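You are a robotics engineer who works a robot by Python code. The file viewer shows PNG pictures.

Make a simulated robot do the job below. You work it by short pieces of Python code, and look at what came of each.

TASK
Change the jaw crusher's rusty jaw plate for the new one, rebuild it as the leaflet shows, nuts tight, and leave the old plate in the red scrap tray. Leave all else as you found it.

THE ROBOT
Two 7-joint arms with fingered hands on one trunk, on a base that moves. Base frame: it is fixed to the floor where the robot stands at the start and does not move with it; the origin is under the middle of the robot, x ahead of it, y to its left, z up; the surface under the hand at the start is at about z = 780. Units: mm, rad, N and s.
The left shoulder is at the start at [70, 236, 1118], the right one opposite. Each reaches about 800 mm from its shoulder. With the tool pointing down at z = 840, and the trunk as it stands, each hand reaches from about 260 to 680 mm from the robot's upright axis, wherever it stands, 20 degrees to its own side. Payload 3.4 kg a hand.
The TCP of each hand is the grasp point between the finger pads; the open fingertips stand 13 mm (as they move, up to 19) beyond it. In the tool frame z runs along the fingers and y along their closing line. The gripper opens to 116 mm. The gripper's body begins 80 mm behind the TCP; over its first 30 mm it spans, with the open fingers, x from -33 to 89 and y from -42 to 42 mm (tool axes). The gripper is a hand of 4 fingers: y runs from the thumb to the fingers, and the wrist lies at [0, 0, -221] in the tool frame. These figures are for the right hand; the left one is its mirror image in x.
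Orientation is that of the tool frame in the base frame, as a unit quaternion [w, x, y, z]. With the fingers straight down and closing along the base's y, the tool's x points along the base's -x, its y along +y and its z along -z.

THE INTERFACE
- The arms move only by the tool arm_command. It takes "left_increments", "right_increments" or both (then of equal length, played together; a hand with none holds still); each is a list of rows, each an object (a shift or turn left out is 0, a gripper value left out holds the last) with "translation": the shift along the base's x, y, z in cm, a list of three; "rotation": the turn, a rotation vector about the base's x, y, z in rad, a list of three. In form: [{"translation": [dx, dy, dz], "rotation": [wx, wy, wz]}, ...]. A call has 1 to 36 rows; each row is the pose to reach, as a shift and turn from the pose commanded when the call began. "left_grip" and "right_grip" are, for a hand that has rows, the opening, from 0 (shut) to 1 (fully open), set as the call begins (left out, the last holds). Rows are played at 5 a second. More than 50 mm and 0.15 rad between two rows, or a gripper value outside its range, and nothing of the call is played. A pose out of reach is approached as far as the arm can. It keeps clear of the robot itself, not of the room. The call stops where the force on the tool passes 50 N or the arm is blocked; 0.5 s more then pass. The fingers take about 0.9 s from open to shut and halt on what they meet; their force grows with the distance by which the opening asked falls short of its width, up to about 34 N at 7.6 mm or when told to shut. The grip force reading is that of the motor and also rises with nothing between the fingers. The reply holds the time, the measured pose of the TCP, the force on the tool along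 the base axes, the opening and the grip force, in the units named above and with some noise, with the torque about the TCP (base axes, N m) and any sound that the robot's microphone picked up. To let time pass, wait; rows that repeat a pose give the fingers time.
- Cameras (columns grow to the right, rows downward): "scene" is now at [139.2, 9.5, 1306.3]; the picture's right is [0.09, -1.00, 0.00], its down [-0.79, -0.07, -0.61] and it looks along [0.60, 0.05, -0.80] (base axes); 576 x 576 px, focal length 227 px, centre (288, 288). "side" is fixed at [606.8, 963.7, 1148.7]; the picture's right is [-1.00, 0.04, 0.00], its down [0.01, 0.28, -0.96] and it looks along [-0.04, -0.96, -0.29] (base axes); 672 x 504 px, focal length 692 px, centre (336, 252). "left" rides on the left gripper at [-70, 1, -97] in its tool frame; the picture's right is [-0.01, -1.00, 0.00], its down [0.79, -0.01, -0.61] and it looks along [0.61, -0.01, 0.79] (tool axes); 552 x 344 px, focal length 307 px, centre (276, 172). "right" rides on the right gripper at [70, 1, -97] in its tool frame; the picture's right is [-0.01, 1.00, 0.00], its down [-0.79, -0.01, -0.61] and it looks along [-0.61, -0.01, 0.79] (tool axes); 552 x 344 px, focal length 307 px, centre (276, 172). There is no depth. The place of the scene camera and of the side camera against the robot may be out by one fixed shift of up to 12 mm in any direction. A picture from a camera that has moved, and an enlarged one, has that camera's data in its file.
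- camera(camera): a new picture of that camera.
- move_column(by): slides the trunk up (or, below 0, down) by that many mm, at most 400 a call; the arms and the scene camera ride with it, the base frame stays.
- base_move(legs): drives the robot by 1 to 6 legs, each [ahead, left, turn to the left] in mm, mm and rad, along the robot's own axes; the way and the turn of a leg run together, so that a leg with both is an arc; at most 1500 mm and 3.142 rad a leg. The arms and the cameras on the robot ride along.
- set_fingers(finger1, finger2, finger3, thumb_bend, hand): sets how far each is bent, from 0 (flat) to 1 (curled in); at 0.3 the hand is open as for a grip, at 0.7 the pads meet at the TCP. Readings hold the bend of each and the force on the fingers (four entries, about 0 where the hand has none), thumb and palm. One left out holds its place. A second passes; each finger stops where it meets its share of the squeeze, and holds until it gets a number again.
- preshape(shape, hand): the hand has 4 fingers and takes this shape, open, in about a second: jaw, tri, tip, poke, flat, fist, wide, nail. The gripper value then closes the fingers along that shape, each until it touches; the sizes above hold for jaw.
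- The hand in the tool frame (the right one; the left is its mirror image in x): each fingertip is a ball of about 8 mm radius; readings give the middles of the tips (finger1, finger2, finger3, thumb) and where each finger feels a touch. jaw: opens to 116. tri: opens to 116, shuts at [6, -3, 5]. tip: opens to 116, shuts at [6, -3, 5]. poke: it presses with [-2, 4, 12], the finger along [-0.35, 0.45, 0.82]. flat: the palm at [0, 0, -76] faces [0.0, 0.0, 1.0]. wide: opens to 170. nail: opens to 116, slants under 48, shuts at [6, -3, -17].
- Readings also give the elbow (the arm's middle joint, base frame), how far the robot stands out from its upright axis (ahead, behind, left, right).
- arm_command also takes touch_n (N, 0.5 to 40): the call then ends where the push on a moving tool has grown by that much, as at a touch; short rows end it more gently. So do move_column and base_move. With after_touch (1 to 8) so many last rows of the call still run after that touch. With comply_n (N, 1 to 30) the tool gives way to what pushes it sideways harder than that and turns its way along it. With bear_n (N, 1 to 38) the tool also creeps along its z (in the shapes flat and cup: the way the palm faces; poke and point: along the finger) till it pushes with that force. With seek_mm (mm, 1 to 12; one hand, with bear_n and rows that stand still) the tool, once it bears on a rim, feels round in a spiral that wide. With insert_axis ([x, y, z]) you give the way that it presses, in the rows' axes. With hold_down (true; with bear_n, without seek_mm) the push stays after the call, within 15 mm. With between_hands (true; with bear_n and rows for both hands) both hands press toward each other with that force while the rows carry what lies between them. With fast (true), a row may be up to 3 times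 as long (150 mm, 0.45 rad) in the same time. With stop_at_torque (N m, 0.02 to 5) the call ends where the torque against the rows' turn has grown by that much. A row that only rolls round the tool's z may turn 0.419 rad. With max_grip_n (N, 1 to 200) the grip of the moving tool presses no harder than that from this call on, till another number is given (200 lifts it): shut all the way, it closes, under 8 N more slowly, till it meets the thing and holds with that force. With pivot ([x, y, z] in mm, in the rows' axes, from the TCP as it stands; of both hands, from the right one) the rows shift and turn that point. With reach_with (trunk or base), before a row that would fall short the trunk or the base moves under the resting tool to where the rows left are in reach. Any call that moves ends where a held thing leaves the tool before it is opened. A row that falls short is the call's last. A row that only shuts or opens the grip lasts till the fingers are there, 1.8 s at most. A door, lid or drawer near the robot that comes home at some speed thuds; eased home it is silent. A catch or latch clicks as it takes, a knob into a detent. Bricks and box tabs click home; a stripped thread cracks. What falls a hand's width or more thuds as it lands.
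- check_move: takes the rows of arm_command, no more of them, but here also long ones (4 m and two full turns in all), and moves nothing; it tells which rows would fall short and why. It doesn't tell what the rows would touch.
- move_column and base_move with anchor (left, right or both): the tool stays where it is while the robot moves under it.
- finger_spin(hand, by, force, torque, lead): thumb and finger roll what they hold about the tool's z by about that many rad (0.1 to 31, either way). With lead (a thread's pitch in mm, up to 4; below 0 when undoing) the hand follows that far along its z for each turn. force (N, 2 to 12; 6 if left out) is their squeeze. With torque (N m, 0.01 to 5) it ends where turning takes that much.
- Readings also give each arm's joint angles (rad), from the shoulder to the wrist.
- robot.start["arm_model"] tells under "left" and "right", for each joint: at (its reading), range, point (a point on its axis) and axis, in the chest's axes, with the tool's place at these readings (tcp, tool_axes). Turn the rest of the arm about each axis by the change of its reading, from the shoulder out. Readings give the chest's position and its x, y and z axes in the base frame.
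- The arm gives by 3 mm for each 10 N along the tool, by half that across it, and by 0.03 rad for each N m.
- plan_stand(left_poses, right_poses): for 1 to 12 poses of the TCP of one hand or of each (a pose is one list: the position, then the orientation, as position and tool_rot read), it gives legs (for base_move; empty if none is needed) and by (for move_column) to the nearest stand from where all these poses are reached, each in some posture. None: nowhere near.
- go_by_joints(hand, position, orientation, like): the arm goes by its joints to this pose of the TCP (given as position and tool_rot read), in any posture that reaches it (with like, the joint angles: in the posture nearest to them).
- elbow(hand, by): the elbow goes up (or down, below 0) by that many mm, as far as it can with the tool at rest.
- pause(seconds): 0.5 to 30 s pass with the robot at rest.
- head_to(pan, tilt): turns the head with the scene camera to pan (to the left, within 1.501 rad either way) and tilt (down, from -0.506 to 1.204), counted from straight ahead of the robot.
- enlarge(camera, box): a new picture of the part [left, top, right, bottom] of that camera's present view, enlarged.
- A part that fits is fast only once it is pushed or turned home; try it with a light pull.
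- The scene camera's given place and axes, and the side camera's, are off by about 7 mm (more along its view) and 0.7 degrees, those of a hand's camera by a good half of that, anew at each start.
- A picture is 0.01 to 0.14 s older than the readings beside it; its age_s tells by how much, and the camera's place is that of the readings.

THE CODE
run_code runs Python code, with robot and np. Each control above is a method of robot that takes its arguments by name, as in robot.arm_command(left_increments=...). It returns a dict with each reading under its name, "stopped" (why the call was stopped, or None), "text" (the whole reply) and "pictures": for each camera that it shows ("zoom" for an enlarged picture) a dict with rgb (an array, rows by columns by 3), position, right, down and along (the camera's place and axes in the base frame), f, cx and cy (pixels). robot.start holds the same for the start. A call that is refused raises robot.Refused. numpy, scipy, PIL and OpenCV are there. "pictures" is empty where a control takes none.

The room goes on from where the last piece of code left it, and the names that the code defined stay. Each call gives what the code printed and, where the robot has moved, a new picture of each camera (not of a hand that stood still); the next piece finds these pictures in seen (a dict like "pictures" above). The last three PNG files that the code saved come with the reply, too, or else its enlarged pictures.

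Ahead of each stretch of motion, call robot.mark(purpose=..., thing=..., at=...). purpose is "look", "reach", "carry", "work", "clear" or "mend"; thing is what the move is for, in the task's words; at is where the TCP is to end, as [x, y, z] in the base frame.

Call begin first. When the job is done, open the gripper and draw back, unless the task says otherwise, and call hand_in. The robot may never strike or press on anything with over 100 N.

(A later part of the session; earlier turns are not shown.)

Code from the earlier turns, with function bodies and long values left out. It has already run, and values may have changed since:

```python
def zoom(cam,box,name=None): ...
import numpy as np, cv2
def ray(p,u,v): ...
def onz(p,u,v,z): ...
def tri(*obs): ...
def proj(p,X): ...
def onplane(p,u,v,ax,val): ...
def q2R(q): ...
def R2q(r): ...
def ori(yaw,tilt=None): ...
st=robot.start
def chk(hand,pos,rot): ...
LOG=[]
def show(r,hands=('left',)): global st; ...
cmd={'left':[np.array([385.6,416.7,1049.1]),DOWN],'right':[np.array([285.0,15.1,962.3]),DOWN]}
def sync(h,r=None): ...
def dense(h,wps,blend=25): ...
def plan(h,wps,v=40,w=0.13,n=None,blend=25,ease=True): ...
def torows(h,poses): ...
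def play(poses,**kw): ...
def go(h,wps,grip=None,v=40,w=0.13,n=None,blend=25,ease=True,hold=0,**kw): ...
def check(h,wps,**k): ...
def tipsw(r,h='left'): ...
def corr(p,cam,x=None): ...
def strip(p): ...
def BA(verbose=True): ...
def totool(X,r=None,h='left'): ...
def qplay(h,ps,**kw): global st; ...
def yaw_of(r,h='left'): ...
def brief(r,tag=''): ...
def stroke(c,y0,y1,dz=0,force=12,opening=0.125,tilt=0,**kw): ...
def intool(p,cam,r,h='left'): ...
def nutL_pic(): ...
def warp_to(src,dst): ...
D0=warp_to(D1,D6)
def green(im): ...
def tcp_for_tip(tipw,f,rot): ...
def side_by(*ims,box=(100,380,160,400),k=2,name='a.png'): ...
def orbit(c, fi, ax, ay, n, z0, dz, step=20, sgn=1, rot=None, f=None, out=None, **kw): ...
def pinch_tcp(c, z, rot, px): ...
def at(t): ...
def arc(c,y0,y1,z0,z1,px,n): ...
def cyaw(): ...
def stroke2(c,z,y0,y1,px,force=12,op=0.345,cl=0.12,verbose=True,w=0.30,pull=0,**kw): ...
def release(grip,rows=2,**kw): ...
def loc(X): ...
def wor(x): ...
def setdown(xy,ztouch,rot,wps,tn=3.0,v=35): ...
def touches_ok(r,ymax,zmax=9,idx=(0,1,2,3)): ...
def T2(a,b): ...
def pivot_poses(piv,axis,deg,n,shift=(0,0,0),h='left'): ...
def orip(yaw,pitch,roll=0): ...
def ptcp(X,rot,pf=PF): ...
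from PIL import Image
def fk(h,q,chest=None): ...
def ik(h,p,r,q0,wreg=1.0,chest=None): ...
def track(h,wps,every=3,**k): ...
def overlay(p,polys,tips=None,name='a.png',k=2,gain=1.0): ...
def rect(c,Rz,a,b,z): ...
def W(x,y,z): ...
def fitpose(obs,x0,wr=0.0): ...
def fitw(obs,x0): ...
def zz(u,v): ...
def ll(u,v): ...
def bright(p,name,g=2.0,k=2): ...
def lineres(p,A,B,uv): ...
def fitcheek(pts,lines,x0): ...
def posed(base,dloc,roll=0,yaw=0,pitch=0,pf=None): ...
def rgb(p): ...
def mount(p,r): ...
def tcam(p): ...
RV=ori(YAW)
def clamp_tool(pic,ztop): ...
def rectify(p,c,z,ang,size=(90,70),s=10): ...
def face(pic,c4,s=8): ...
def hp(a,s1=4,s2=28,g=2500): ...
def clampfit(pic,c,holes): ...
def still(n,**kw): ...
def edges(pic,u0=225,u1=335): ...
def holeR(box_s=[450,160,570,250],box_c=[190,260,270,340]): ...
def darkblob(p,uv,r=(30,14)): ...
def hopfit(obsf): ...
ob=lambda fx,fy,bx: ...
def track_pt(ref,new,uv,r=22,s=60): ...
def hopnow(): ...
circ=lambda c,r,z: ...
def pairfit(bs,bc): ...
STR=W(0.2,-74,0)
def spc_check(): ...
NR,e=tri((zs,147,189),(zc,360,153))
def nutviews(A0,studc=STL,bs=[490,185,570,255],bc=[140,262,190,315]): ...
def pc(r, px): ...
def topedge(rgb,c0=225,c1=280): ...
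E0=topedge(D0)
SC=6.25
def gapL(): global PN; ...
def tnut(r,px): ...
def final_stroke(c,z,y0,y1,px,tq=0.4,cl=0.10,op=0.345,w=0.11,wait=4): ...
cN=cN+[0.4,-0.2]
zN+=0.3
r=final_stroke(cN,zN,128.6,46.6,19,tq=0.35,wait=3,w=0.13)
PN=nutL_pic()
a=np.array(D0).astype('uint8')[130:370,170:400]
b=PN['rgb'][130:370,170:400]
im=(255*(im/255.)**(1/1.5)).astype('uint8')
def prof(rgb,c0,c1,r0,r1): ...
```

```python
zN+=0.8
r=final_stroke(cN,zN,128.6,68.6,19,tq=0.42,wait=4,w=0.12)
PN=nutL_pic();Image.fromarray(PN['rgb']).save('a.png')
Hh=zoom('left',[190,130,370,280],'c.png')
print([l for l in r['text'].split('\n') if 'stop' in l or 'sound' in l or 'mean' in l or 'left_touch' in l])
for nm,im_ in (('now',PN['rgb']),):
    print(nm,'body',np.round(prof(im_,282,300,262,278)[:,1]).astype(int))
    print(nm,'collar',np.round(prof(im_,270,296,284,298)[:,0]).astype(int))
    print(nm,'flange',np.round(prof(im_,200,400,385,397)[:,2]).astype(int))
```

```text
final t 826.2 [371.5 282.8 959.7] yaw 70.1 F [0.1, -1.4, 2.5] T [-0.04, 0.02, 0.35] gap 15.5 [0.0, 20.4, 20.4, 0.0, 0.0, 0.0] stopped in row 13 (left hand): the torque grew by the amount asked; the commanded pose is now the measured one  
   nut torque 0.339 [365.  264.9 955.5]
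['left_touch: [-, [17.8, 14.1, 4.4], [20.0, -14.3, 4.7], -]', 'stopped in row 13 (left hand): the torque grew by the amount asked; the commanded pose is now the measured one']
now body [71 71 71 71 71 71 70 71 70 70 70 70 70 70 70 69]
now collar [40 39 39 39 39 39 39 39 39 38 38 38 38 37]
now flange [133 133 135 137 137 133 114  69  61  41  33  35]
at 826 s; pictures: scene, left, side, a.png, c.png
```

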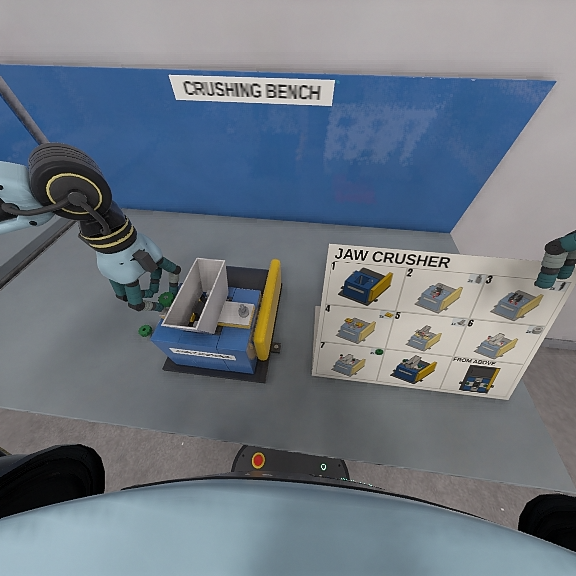

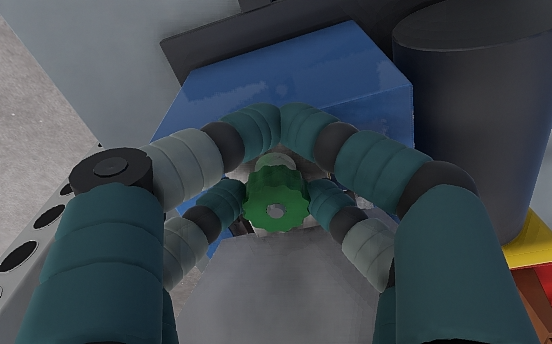

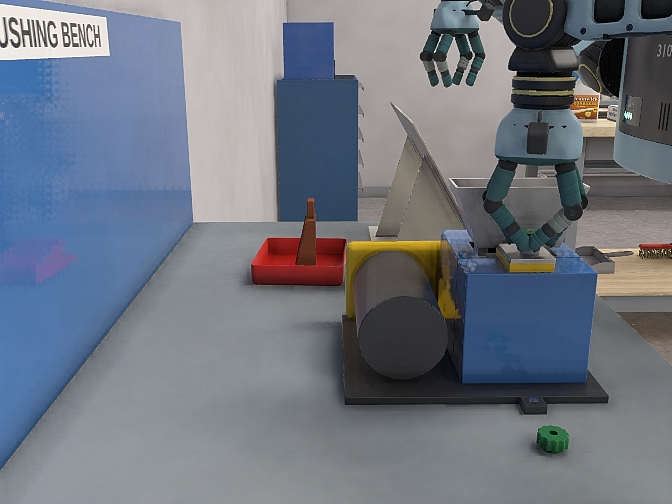

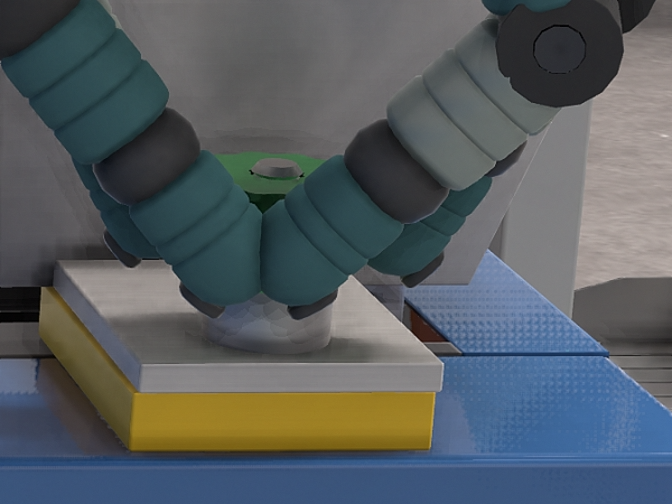

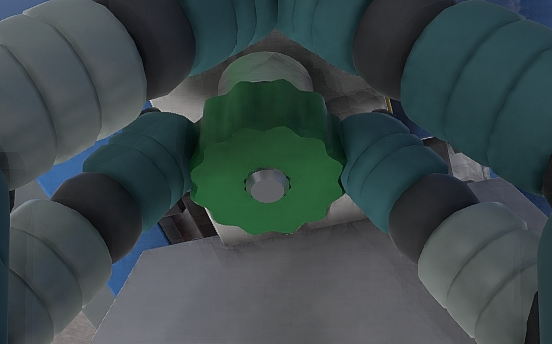

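```python
robot.mark(purpose='clear',thing='left green nut',at=[371,288,992])
r=release(0.37)
p0,r0=cmd['left']
TN=pinch_tcp(NR,791.2,RV,-19);print(TN)
if max(r['left_finger forces'])<0.8:
    robot.mark(purpose='reach',thing='right green nut',at=list(TN))
    wps=[(p0+[0,0,34],r0,14),(np.array([TN[0],TN[1]-8,990.]),RV,45),(TN+[0,0,110],RV,30),(TN+[0,0,24],RV,0)]
    r=go('left',wps,v=28)
    Hh=zoom('left',[190,20,370,170],'c.png')
    PN=nutL_pic();Image.fromarray(PN['rgb']).save('a.png')
    zoom('scene',[140,262,190,315],'b.png')
```

```text
release t 827.5 [371.5 282.6 959.3] yaw 69.5 F [-0.1, -0.5, -0.1] T [-0.03, 0.02, 0.03] gap 43.4 [0.0, 0.1, 0.0, 0.0, 0.0, 0.1]   
[370.8 377.2 795.5]
t 830.5 stopped: None
left pos [370.5, 375.8, 818.1] rot(deg) [ 0.1  0.  87.2] F [0.0, 0.7, 0.4] T [-0.05, 0.0, 0.0] gap 43.4 ff 0.0 [0.1, 0.0, 0.0, 0.0, 0.1, 0.0]
   tips [[-19.0, 29.2, 3.9], [18.5, 30.3, 4.8], [18.2, -29.7, 3.8], [-18.6, -29.6, 4.8]]
   > left joints allow a turn about the tool's z of: [3.491, -2.443]
at 830 s; pictures: scene, left, side, c.png, a.png, b.png
```

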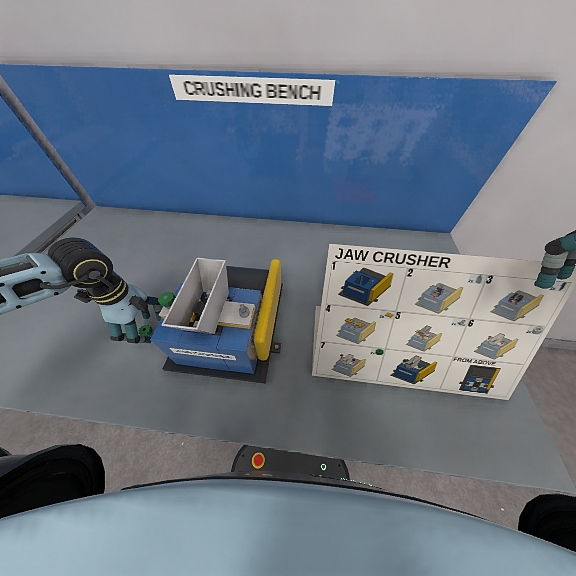

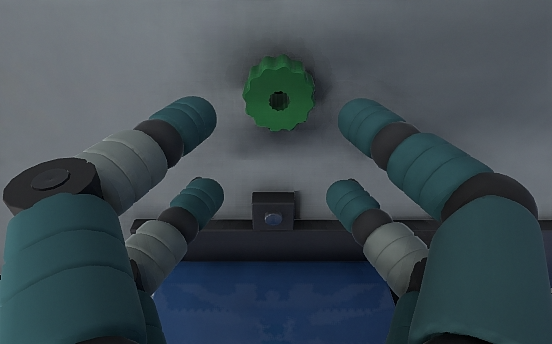

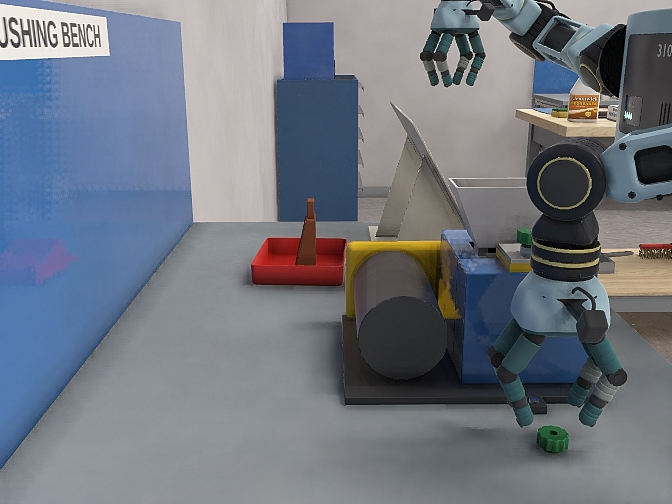

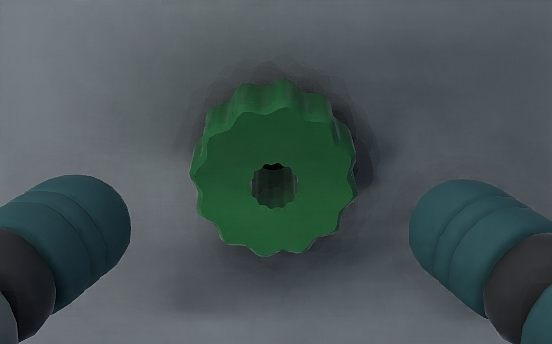

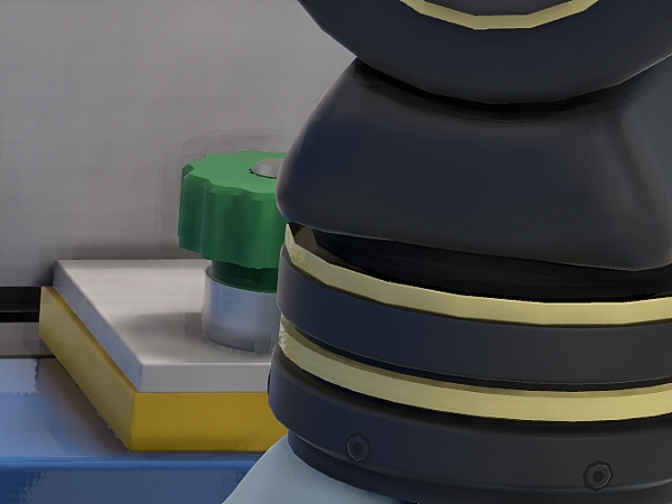

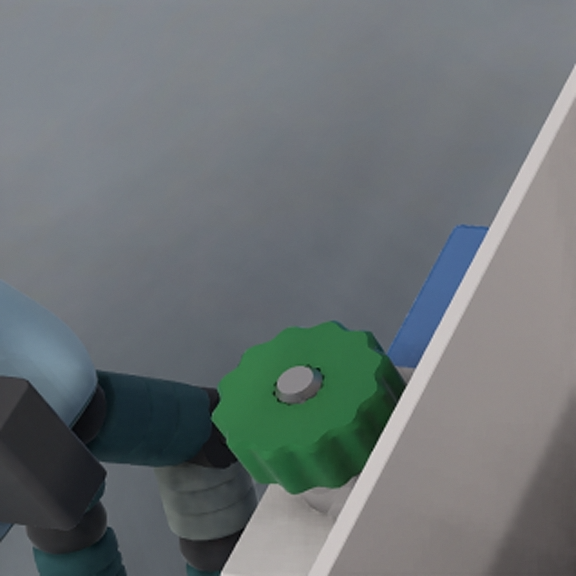

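```python
print('left nut below start level by %.2f'%(-(E0-topedge(PN['rgb'],225,270))/SC))
tc=tcam(Hh);zt=st['left_position'][2]-797
n_t=onz(tc,274,186,zt);print(n_t)
im=Hh['rgb'].astype(int);g=(im[...,1]-im[...,0]>22)
def lobephase(tc,n_t,g,angs=range(-80,81,3)):
    Rr=[];As=[]
    for a in angs:
        rs=np.arange(11,17,0.05);ok=[]
        for rr in rs:
            u,v=proj(tc,n_t+rr*np.array([np.cos(np.radians(a)),np.sin(np.radians(a)),0]));ok.append(g[int(round(v)),int(round(u))])
        ok=np.array(ok)
        if ok.any(): Rr.append(rs[ok].max());As.append(a)
    As=np.radians(As);M=np.c_[np.ones(len(As)),np.cos(As),np.sin(As),np.cos(2*As),np.cos(12*As),np.sin(12*As)]
    x=np.linalg.lstsq(M,np.array(Rr),rcond=None)[0]
    return np.degrees(np.arctan2(x[5],x[4]))/12,np.hypot(x[4],x[5])
ph,am=lobephase(tc,n_t,g);print('lobe at',ph,am)
val=(ph+15-90+15)%30-15;print('valley offset from closing axis (tool sense)',val)
yw=cyaw()-val;RN=ori(yw)
nutw=cmd['left'][0]+cmd['left'][1].apply(n_t)  # nut in the commanded frame
TG=pinch_tcp(nutw,791.4,RN,-19)-RN.apply([0,0.6,0]);print(yw,nutw,TG)
r=go('left',[(TG+[0,0,13],RN,4),(TG,RN,0)],v=8,touch_n=3)
Hh=zoom('left',[190,50,370,200]);tc=tcam(Hh)
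overlay(tc,[circ([-19,0.6],14,st['left_position'][2]-797),circ([-19,0.6],4,st['left_position'][2]-797)],name='c.png',k=2,gain=1.6)
zoom('side',[503,400,603,475],'a.png')
```

```text
left nut below start level by 0.13
[-19.    0.   21.1]
lobe at 7.930991563626432 0.6027027933884148
valley offset from closing axis (tool sense) -7.069008436373565
94.66900843637356 [371.6 396.1 798.4] [373.7 377.3 795.7]
t 832.2 stopped: None
left pos [373.7, 376.9, 795.3] rot(deg) [-0.   0.1 94. ] F [0.7, -0.2, 0.3] T [-0.01, -0.02, 0.03] gap 43.4 ff 0.1 [0.0, 0.0, 0.0, 0.0, 0.0, 0.0]
   tips [[-19.0, 29.2, 3.9], [18.5, 30.3, 4.8], [18.2, -29.7, 3.8], [-18.6, -29.6, 4.8]]
   > left joints allow a turn about the tool's z of: [3.665, -2.269]
at 832 s; pictures: scene, left, side, c.png, a.png
```

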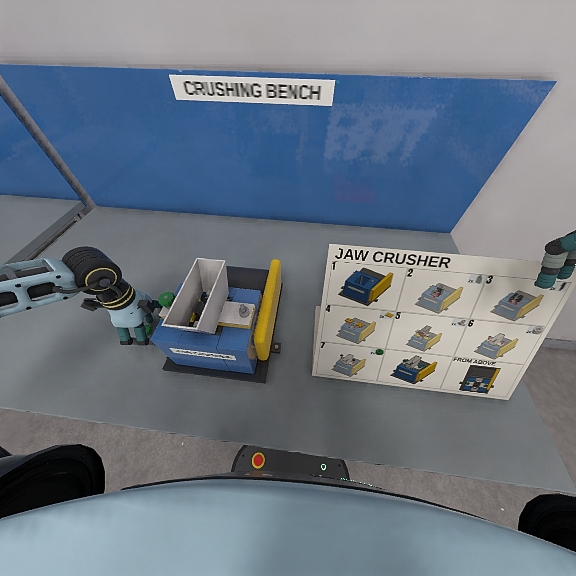

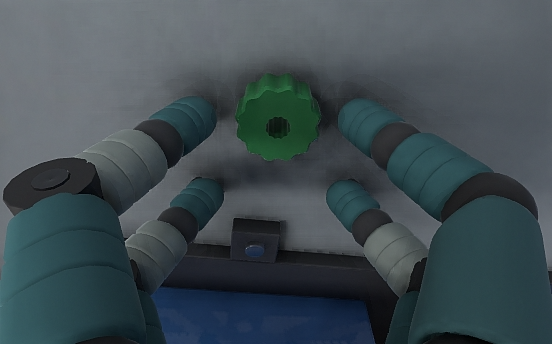

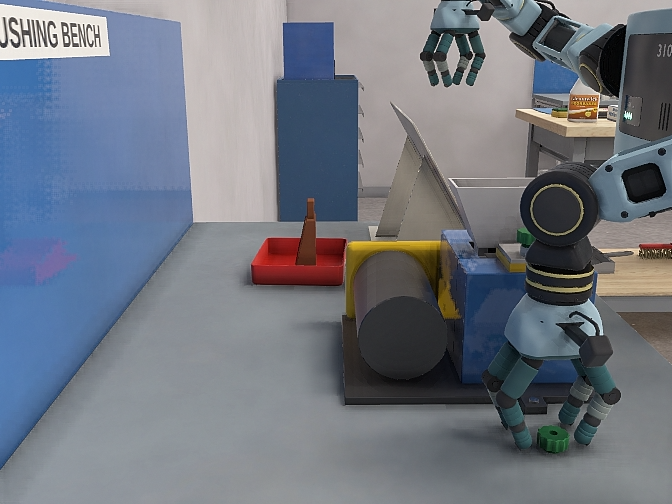

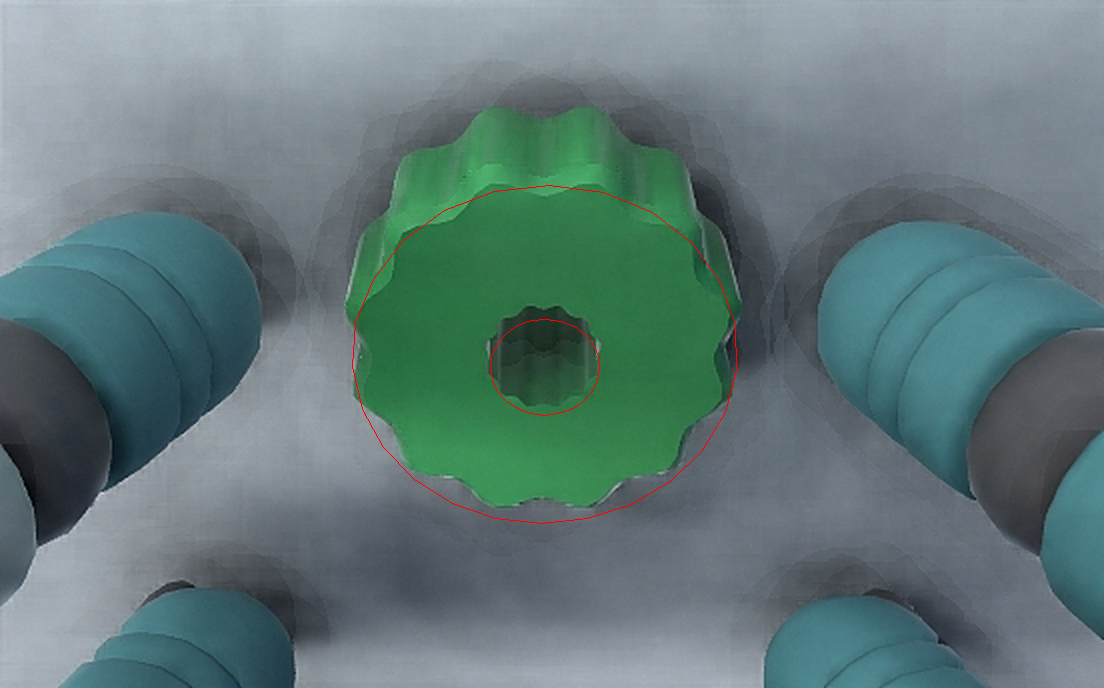

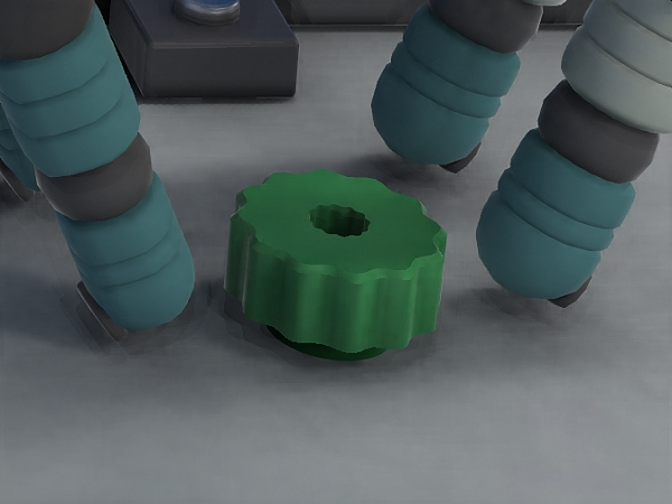

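```python
p0,r0=cmd['left']
r=play({'left':[(p0+RN.apply([-0.5,0,0]),r0)]*4},left_grip=0.12,max_grip_n=14)
Hg=zoom('left',[190,50,370,200],'a.png')
robot.mark(purpose='carry',thing='right green nut',at=[STR[0]+1.5,STR[1]-19,964])
p0,r0=cmd['left']
r=play({'left':[(p0+[0,0,z],r0) for z in (0,3,10,22)]})
Hh=zoom('left',[190,50,370,200],'b.png')
if min(r['left_finger forces'][0],r['left_finger forces'][4])>2:
    uv,m=track_pt(Hg,Hh,(272,178),r=50,s=30);print(uv,m)
    T=pinch_tcp(STR,0,RN,-19.5)-RN.apply([0,0.6,0]);T[2]=0;print(T)
    wps=[(np.array([373,372,950.]),RN,50),(np.array([368,305,1045.]),RN,45),(T+[0,2,1043],RN,30),(T+[0,0,985],RN,0)]
    r=go('left',wps,v=34)
    Hh=zoom('left',[190,30,370,180],'b.png')
    zc=corr(zoom('scene',[215,275,270,330],'c.png'),'scene')
```

```text
t 833.8 stopped: None
left pos [372.7, 377.9, 794.4] rot(deg) [-0.   0.1 94. ] F [0.0, 0.5, 0.3] T [-0.03, 0.0, 0.0] gap 19.5 ff 14.3 [14.8, 0.0, 0.0, 0.1, 14.7, 0.0]
   tips [[-18.5, 21.5, 5.6], [18.9, 4.0, 0.5], [19.8, -5.3, 0.6], [-19.7, -16.8, 3.9]]
   > left_mean force: [0.43, -0.27, -0.08]
   > left_touch: [[-18.3, 15.9, 4.7], -, -, [-18.8, -12.3, 3.7]]
   > right_mean force: [0.18, -0.05, -0.27]
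   > left joints allow a turn about the tool's z of: [3.665, -2.269]
t 835.2 stopped: None
left pos [373.2, 378.2, 816.9] rot(deg) [-0.   0.1 94. ] F [-0.8, -0.1, -0.1] T [-0.03, -0.02, -0.01] gap 19.5 ff 14.1 [14.6, 0.0, 0.0, 0.1, 14.5, 0.1]
   tips [[-18.5, 21.5, 5.6], [18.9, 4.0, 0.5], [19.8, -5.3, 0.6], [-19.7, -16.8, 3.9]]
   > left_touch: [[-18.2, 15.9, 4.4], -, -, [-19.0, -12.1, 4.7]]
   > left joints allow a turn about the tool's z of: [3.491, -2.269]
[271.9 178. ] 0.9836616
[360.3  97.3   0. ]
t 839.2 stopped: None
left pos [360.7, 96.1, 983.7] rot(deg) [ 0.1 -0.  94. ] F [0.1, 0.0, 0.6] T [-0.05, 0.0, -0.01] gap 19.2 ff 13.8 [14.1, 0.0, 0.0, 0.0, 14.1, 0.0]
   tips [[-18.5, 19.8, 4.5], [18.9, 4.0, 0.5], [19.8, -5.3, 0.6], [-18.4, -17.9, 3.9]]
   > left_touch: [[-18.3, 15.1, 4.2], -, -, [-18.5, -13.8, 4.6]]
   > left joints allow a turn about the tool's z of: [4.363, -1.571]
at 839 s; pictures: scene, left, side, a.png, b.png, c.png
```

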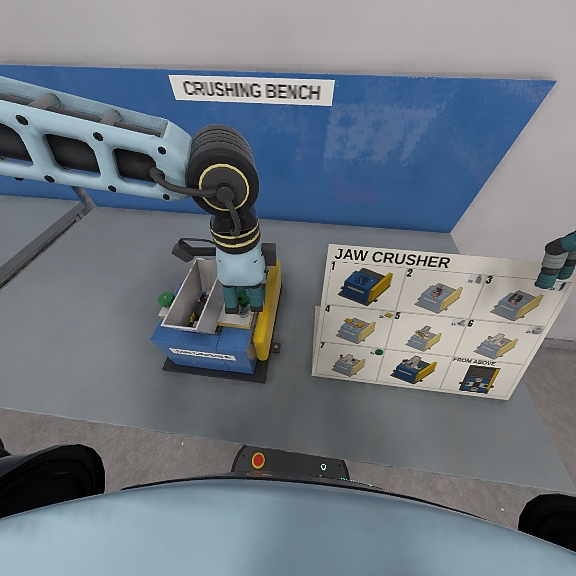

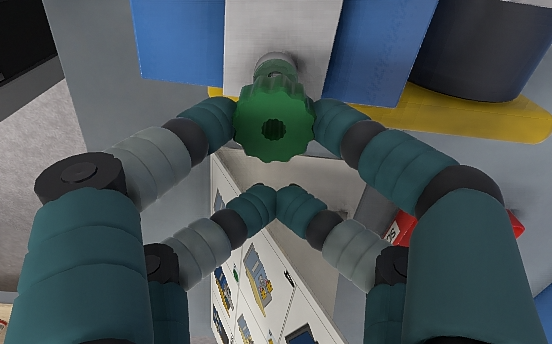

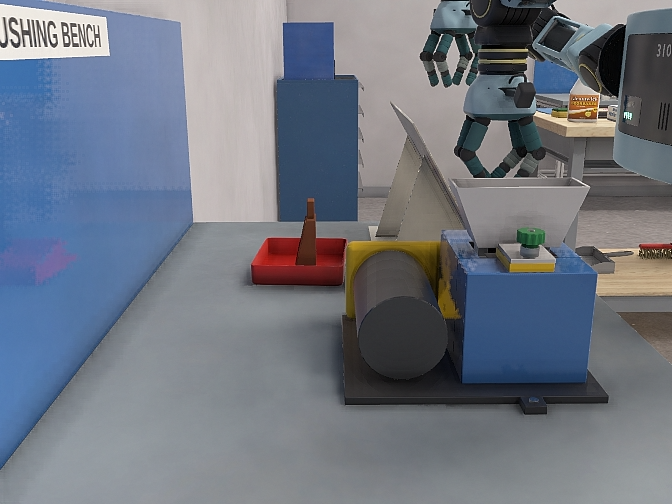

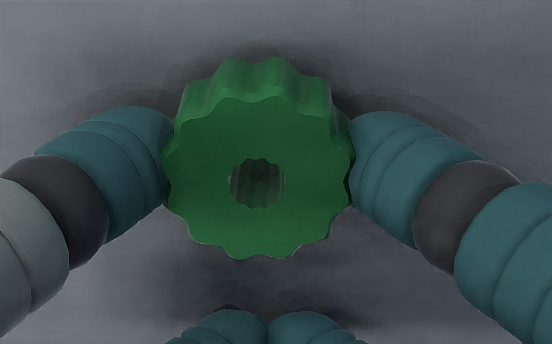

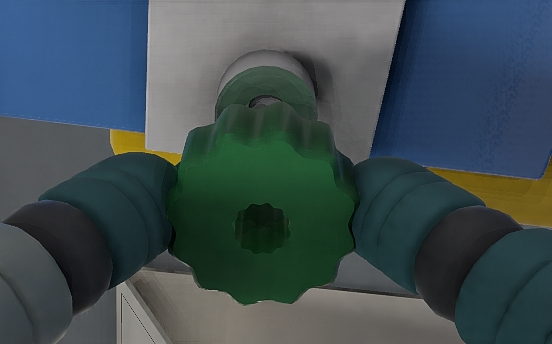

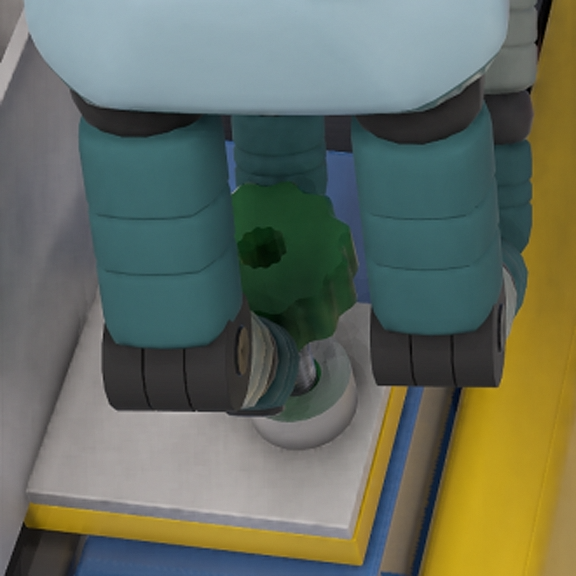

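```python
def rcheck(nt=None):
    H=zoom('left',[215,35,335,170]);tc=tcam(H);zt=st['left_position'][2]
    overlay(tc,[circ(n_t,4,-2.3),circ(n_t,14.3,-2.3),circ(n_t,14.3,9.7),circ(n_t,4.4,zt-944),circ(n_t,10,zt-944),circ(n_t,10,zt-934)],name='a.png',k=2,gain=1.6)
    return tc
tc=tcam(Hh);n_t=onz(tc,262,229,-2.3);print(n_t)
tc=rcheck()
Ah=onz(zc,261,247,st['left_position'][2]+2.0);print('nut top by scene',Ah,'by reading',np.array(st['left_position'])+q2R(st['left_tool_rot']).apply(n_t))
overlay(zc,[circ(STR,4.4,944),circ(STR,10,944),circ(STR,10,934),circ(Ah,4,Ah[2]),circ(Ah,14.3,Ah[2])],name='b.png',k=2,gain=1.4)
```

```text
[-19.5   2.1  -2.3]
nut top by scene [356.5 115.8 985.7] by reading [357.2 115.4 986. ]
at 839 s; pictures: a.png, b.png
```

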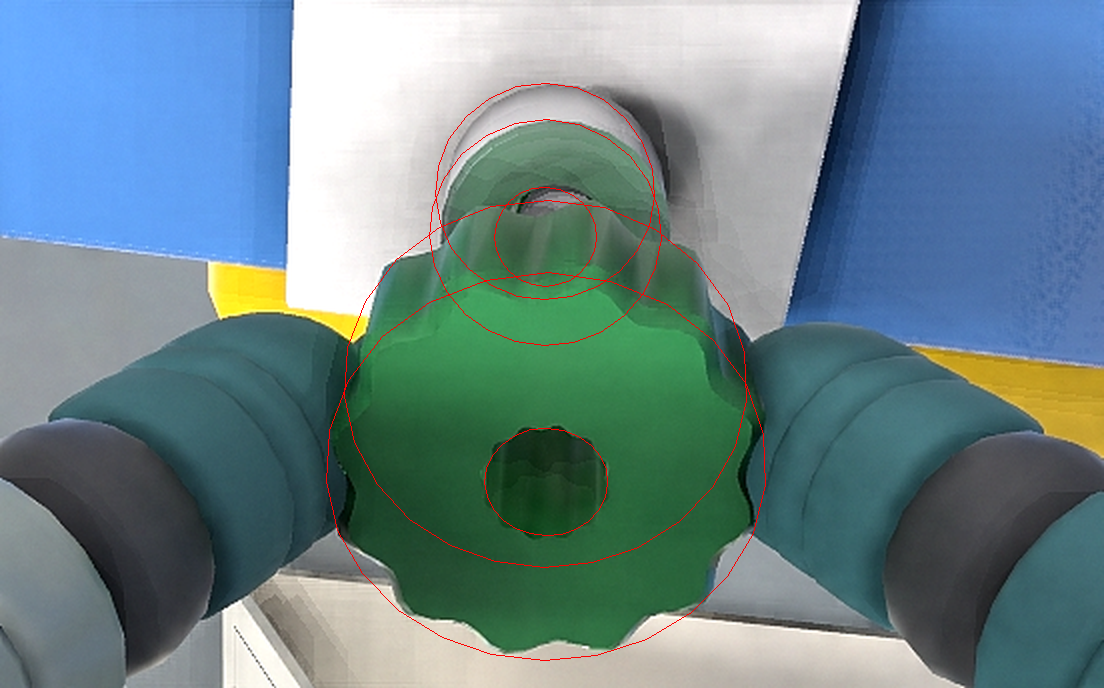

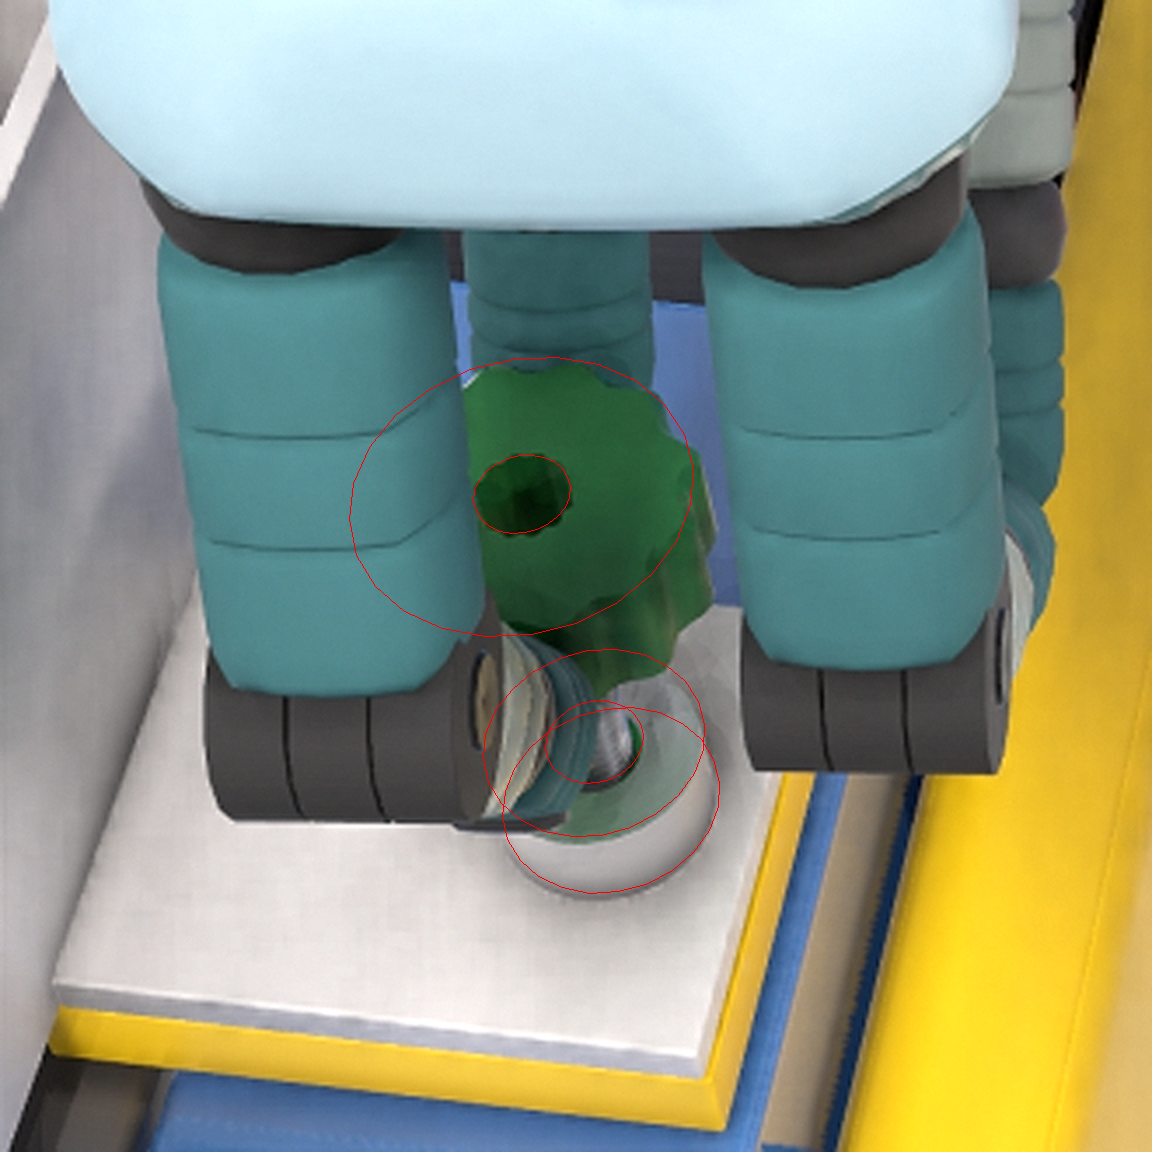

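```python
p0,r0=cmd['left']
d=np.array([1.2,0.5,-4.5])
r=play({'left':[(p0+d*[0.7,0.7,0.5],r0),(p0+d,r0)]})
tc=rcheck()
zc0=zc;zc=corr(zoom('scene',[215,275,270,330]),'scene')
uc,m=track_pt(zc0,zc,(272,247),r=(28,40),s=40);uc=uc-[11,0]
Ah=onz(zc,*uc,st['left_position'][2]+2.0);print(m,'nut top by scene',Ah,'by reading',np.array(st['left_position'])+q2R(st['left_tool_rot']).apply(n_t))
```

```text
t 840.0 stopped: None
left pos [362.0, 97.2, 978.3] rot(deg) [ 0.1 -0.  94. ] F [0.3, 0.2, 0.1] T [0.02, -0.02, -0.01] gap 19.2 ff 13.6 [14.1, 0.1, 0.1, 0.0, 14.0, 0.0]
   tips [[-18.5, 19.8, 4.5], [18.9, 4.0, 0.5], [19.8, -5.3, 0.6], [-18.4, -17.9, 3.9]]
   > left_touch: [[-18.0, 15.1, 3.3], -, -, [-18.8, -13.0, 4.0]]
   > left joints allow a turn about the tool's z of: [4.363, -1.571]
0.9903072 nut top by scene [358.1 116.2 980.3] by reading [358.5 116.5 980.6]
at 840 s; pictures: scene, left, side, a.png
```

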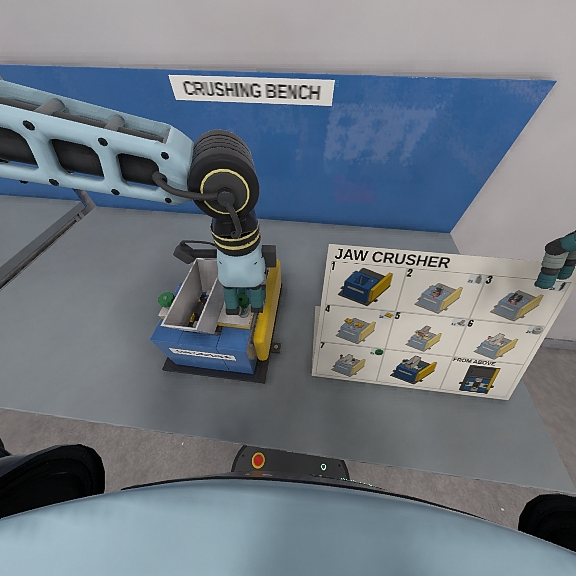

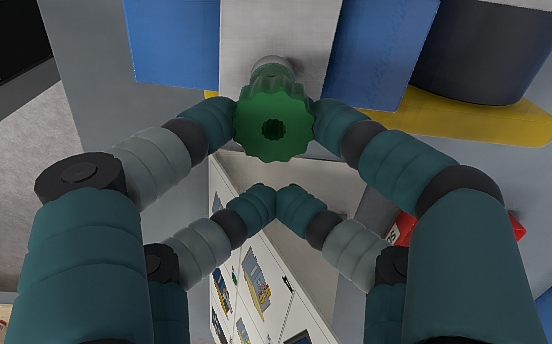

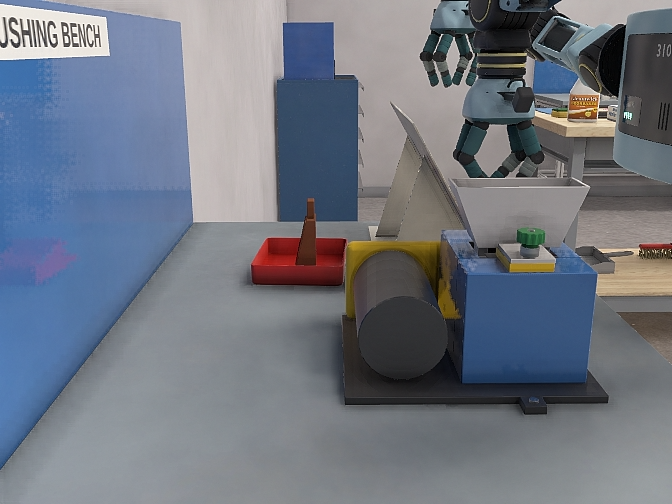

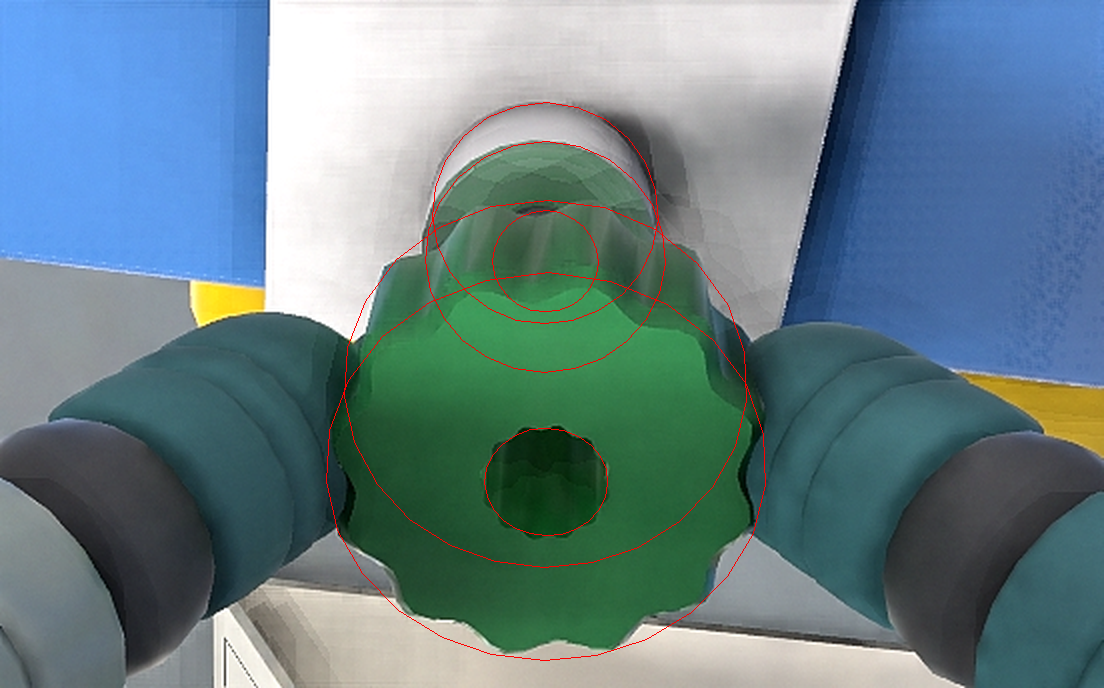

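```python
p0,r0=cmd['left'];pbefore=p0.copy();mbefore=np.array(st['left_position'])
p1=p0+[0.0,0.2,0]
zsr=[-1.5,-3,-4.5,-6,-8,-10,-12,-14,-16,-18]
r=play({'left':[(p1+[0,0,z],r0) for z in zsr]},touch_n=3)
print(pbefore,mbefore)
tc=rcheck()
zc=corr(zoom('scene',[215,280,270,335],'b.png'),'scene')
```

```text
t 842.8 stopped: stopped in row 10 (left hand): the force on the tool changed by as much as was asked; the commanded pose now lies on the row's line, as far along as the tool got
left pos [359.8, 98.2, 964.4] rot(deg) [ 0.1  0.1 94. ] F [1.2, 0.2, -0.1] T [0.0, 0.04, 0.0] gap 19.1 ff 13.9 [14.4, 0.0, 0.0, 0.0, 14.7, 0.0]
   tips [[-19.2, 20.1, 3.4], [18.9, 4.0, 0.5], [19.8, -5.3, 0.6], [-18.4, -17.9, 3.9]]
   > left_touch: [[-17.9, 14.8, 3.9], -, -, [-18.3, -12.6, 4.1]]
   > left joints allow a turn about the tool's z of: [4.363, -1.571]
   > stopped in row 10 (left hand): the force on the tool changed by as much as was asked; the commanded pose now lies on the row's line, as far along as the tool got
[361.5  97.8 980.5] [362.   97.2 978.3]
at 843 s; pictures: scene, left, side, a.png, b.png
```

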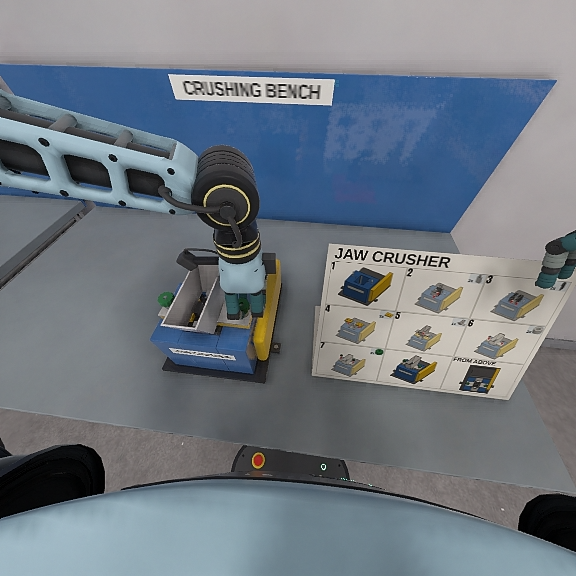

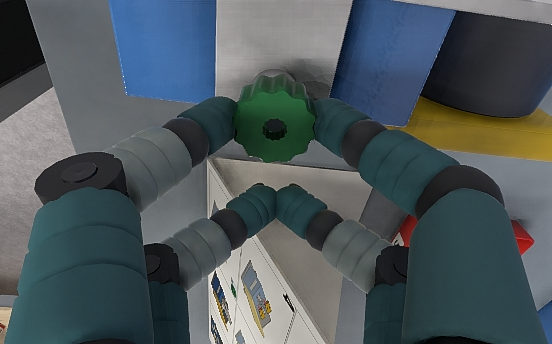

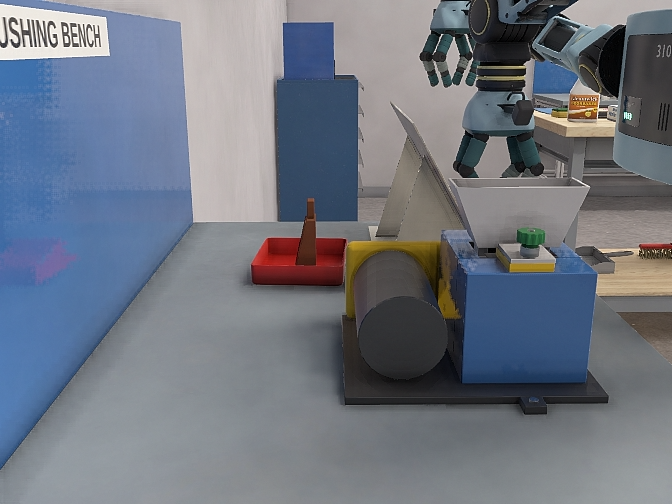

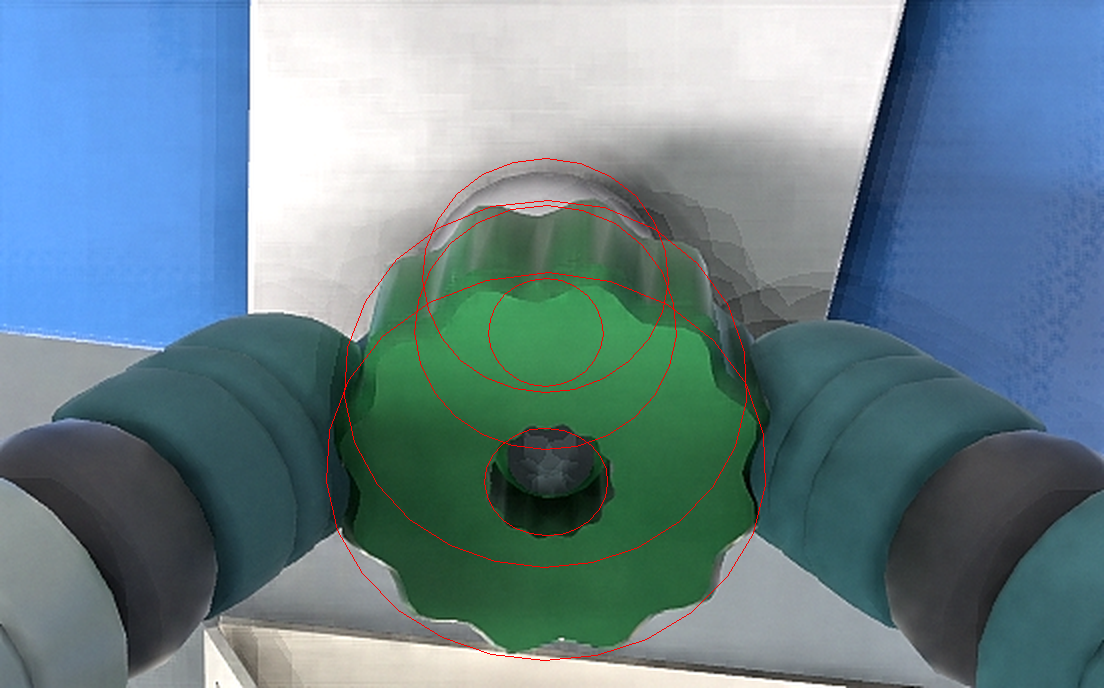

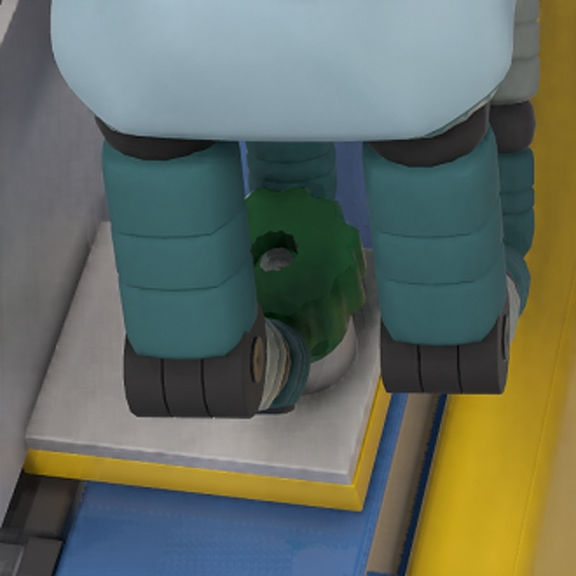

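```python
robot.mark(purpose='work',thing='right green nut',at=[346,102,959])
cN=np.array([357.6,117.0]);zN=960.1
r=stroke2(cN,zN,cyaw(),48.6,-19,force=14,cl=0.12);print(pc(r,-19),round(tnut(r,-19),3))
HH=[zoom('left',[225,75,325,175])];SS=[zoom('scene',[222,288,262,328])]
cN=np.array([357.2,116.9])
for k in range(3):
    zN-=0.26
    r=stroke2(cN,zN,126.6,48.6,-19,force=200,cl=0.165,op=0.345);print('   ',pc(LOG[-2],-19),pc(r,-19),round(tnut(r,-19),3))
    HH.append(zoom('left',[225,75,325,175]));SS.append(zoom('scene',[222,288,262,328]))
    if r['stopped']: break
def tile(ps,name,g=1.6,crop=None):
    im=np.concatenate([p['rgb'] if crop is None else p['rgb'][crop[1]:crop[3],crop[0]:crop[2]] for p in ps],1);Image.fromarray((255*(im/255.)**(1/g)).astype('uint8')).save(name)
tile(HH,'a.png',crop=(110,0,450,344));tile([SS[0],SS[-1]],'b.png')
```

```text
t 844.2 [347.6 101.7 965. ] yaw 48.8 F [-0.3, -0.4, 0.4] T [0.04, 0.01, 0.02] gap 19.1 [14.5, 0.0, 0.1, 0.1, 14.9, 0.0]   
[360.1 116.  960.8] 0.021
     t 848.0 [345.  100.1 963.2] yaw 48.7 F [-1.1, -2.9, 0.1] T [0.02, 0.0, 0.01] gap 20.0 [8.8, 0.0, 0.0, 0.0, 9.2, 0.0]   
    [359.7 116.3 958.6] [357.6 114.4 958.9] 0.031
     t 852.2 [348.1 101.1 963.6] yaw 48.8 F [1.9, -0.7, 0.2] T [-0.04, -0.01, -0.03] gap 19.9 [3.1, 0.0, 0.0, 0.1, 5.0, 0.0]   
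    [359.6 116.6 958.2] [360.6 115.4 959.3] 0.006
     t 856.3 [347.1 100.7 962.9] yaw 48.8 F [-1.0, -1.5, 1.2] T [0.01, 0.0, 0.02] gap 20.4 [9.8, 0.1, 0.1, 0.0, 9.6, 0.0]   
    [359.2 116.4 958.2] [359.6 115.  958.7] 0.024
at 856 s; pictures: scene, left, side, a.png, b.png
```

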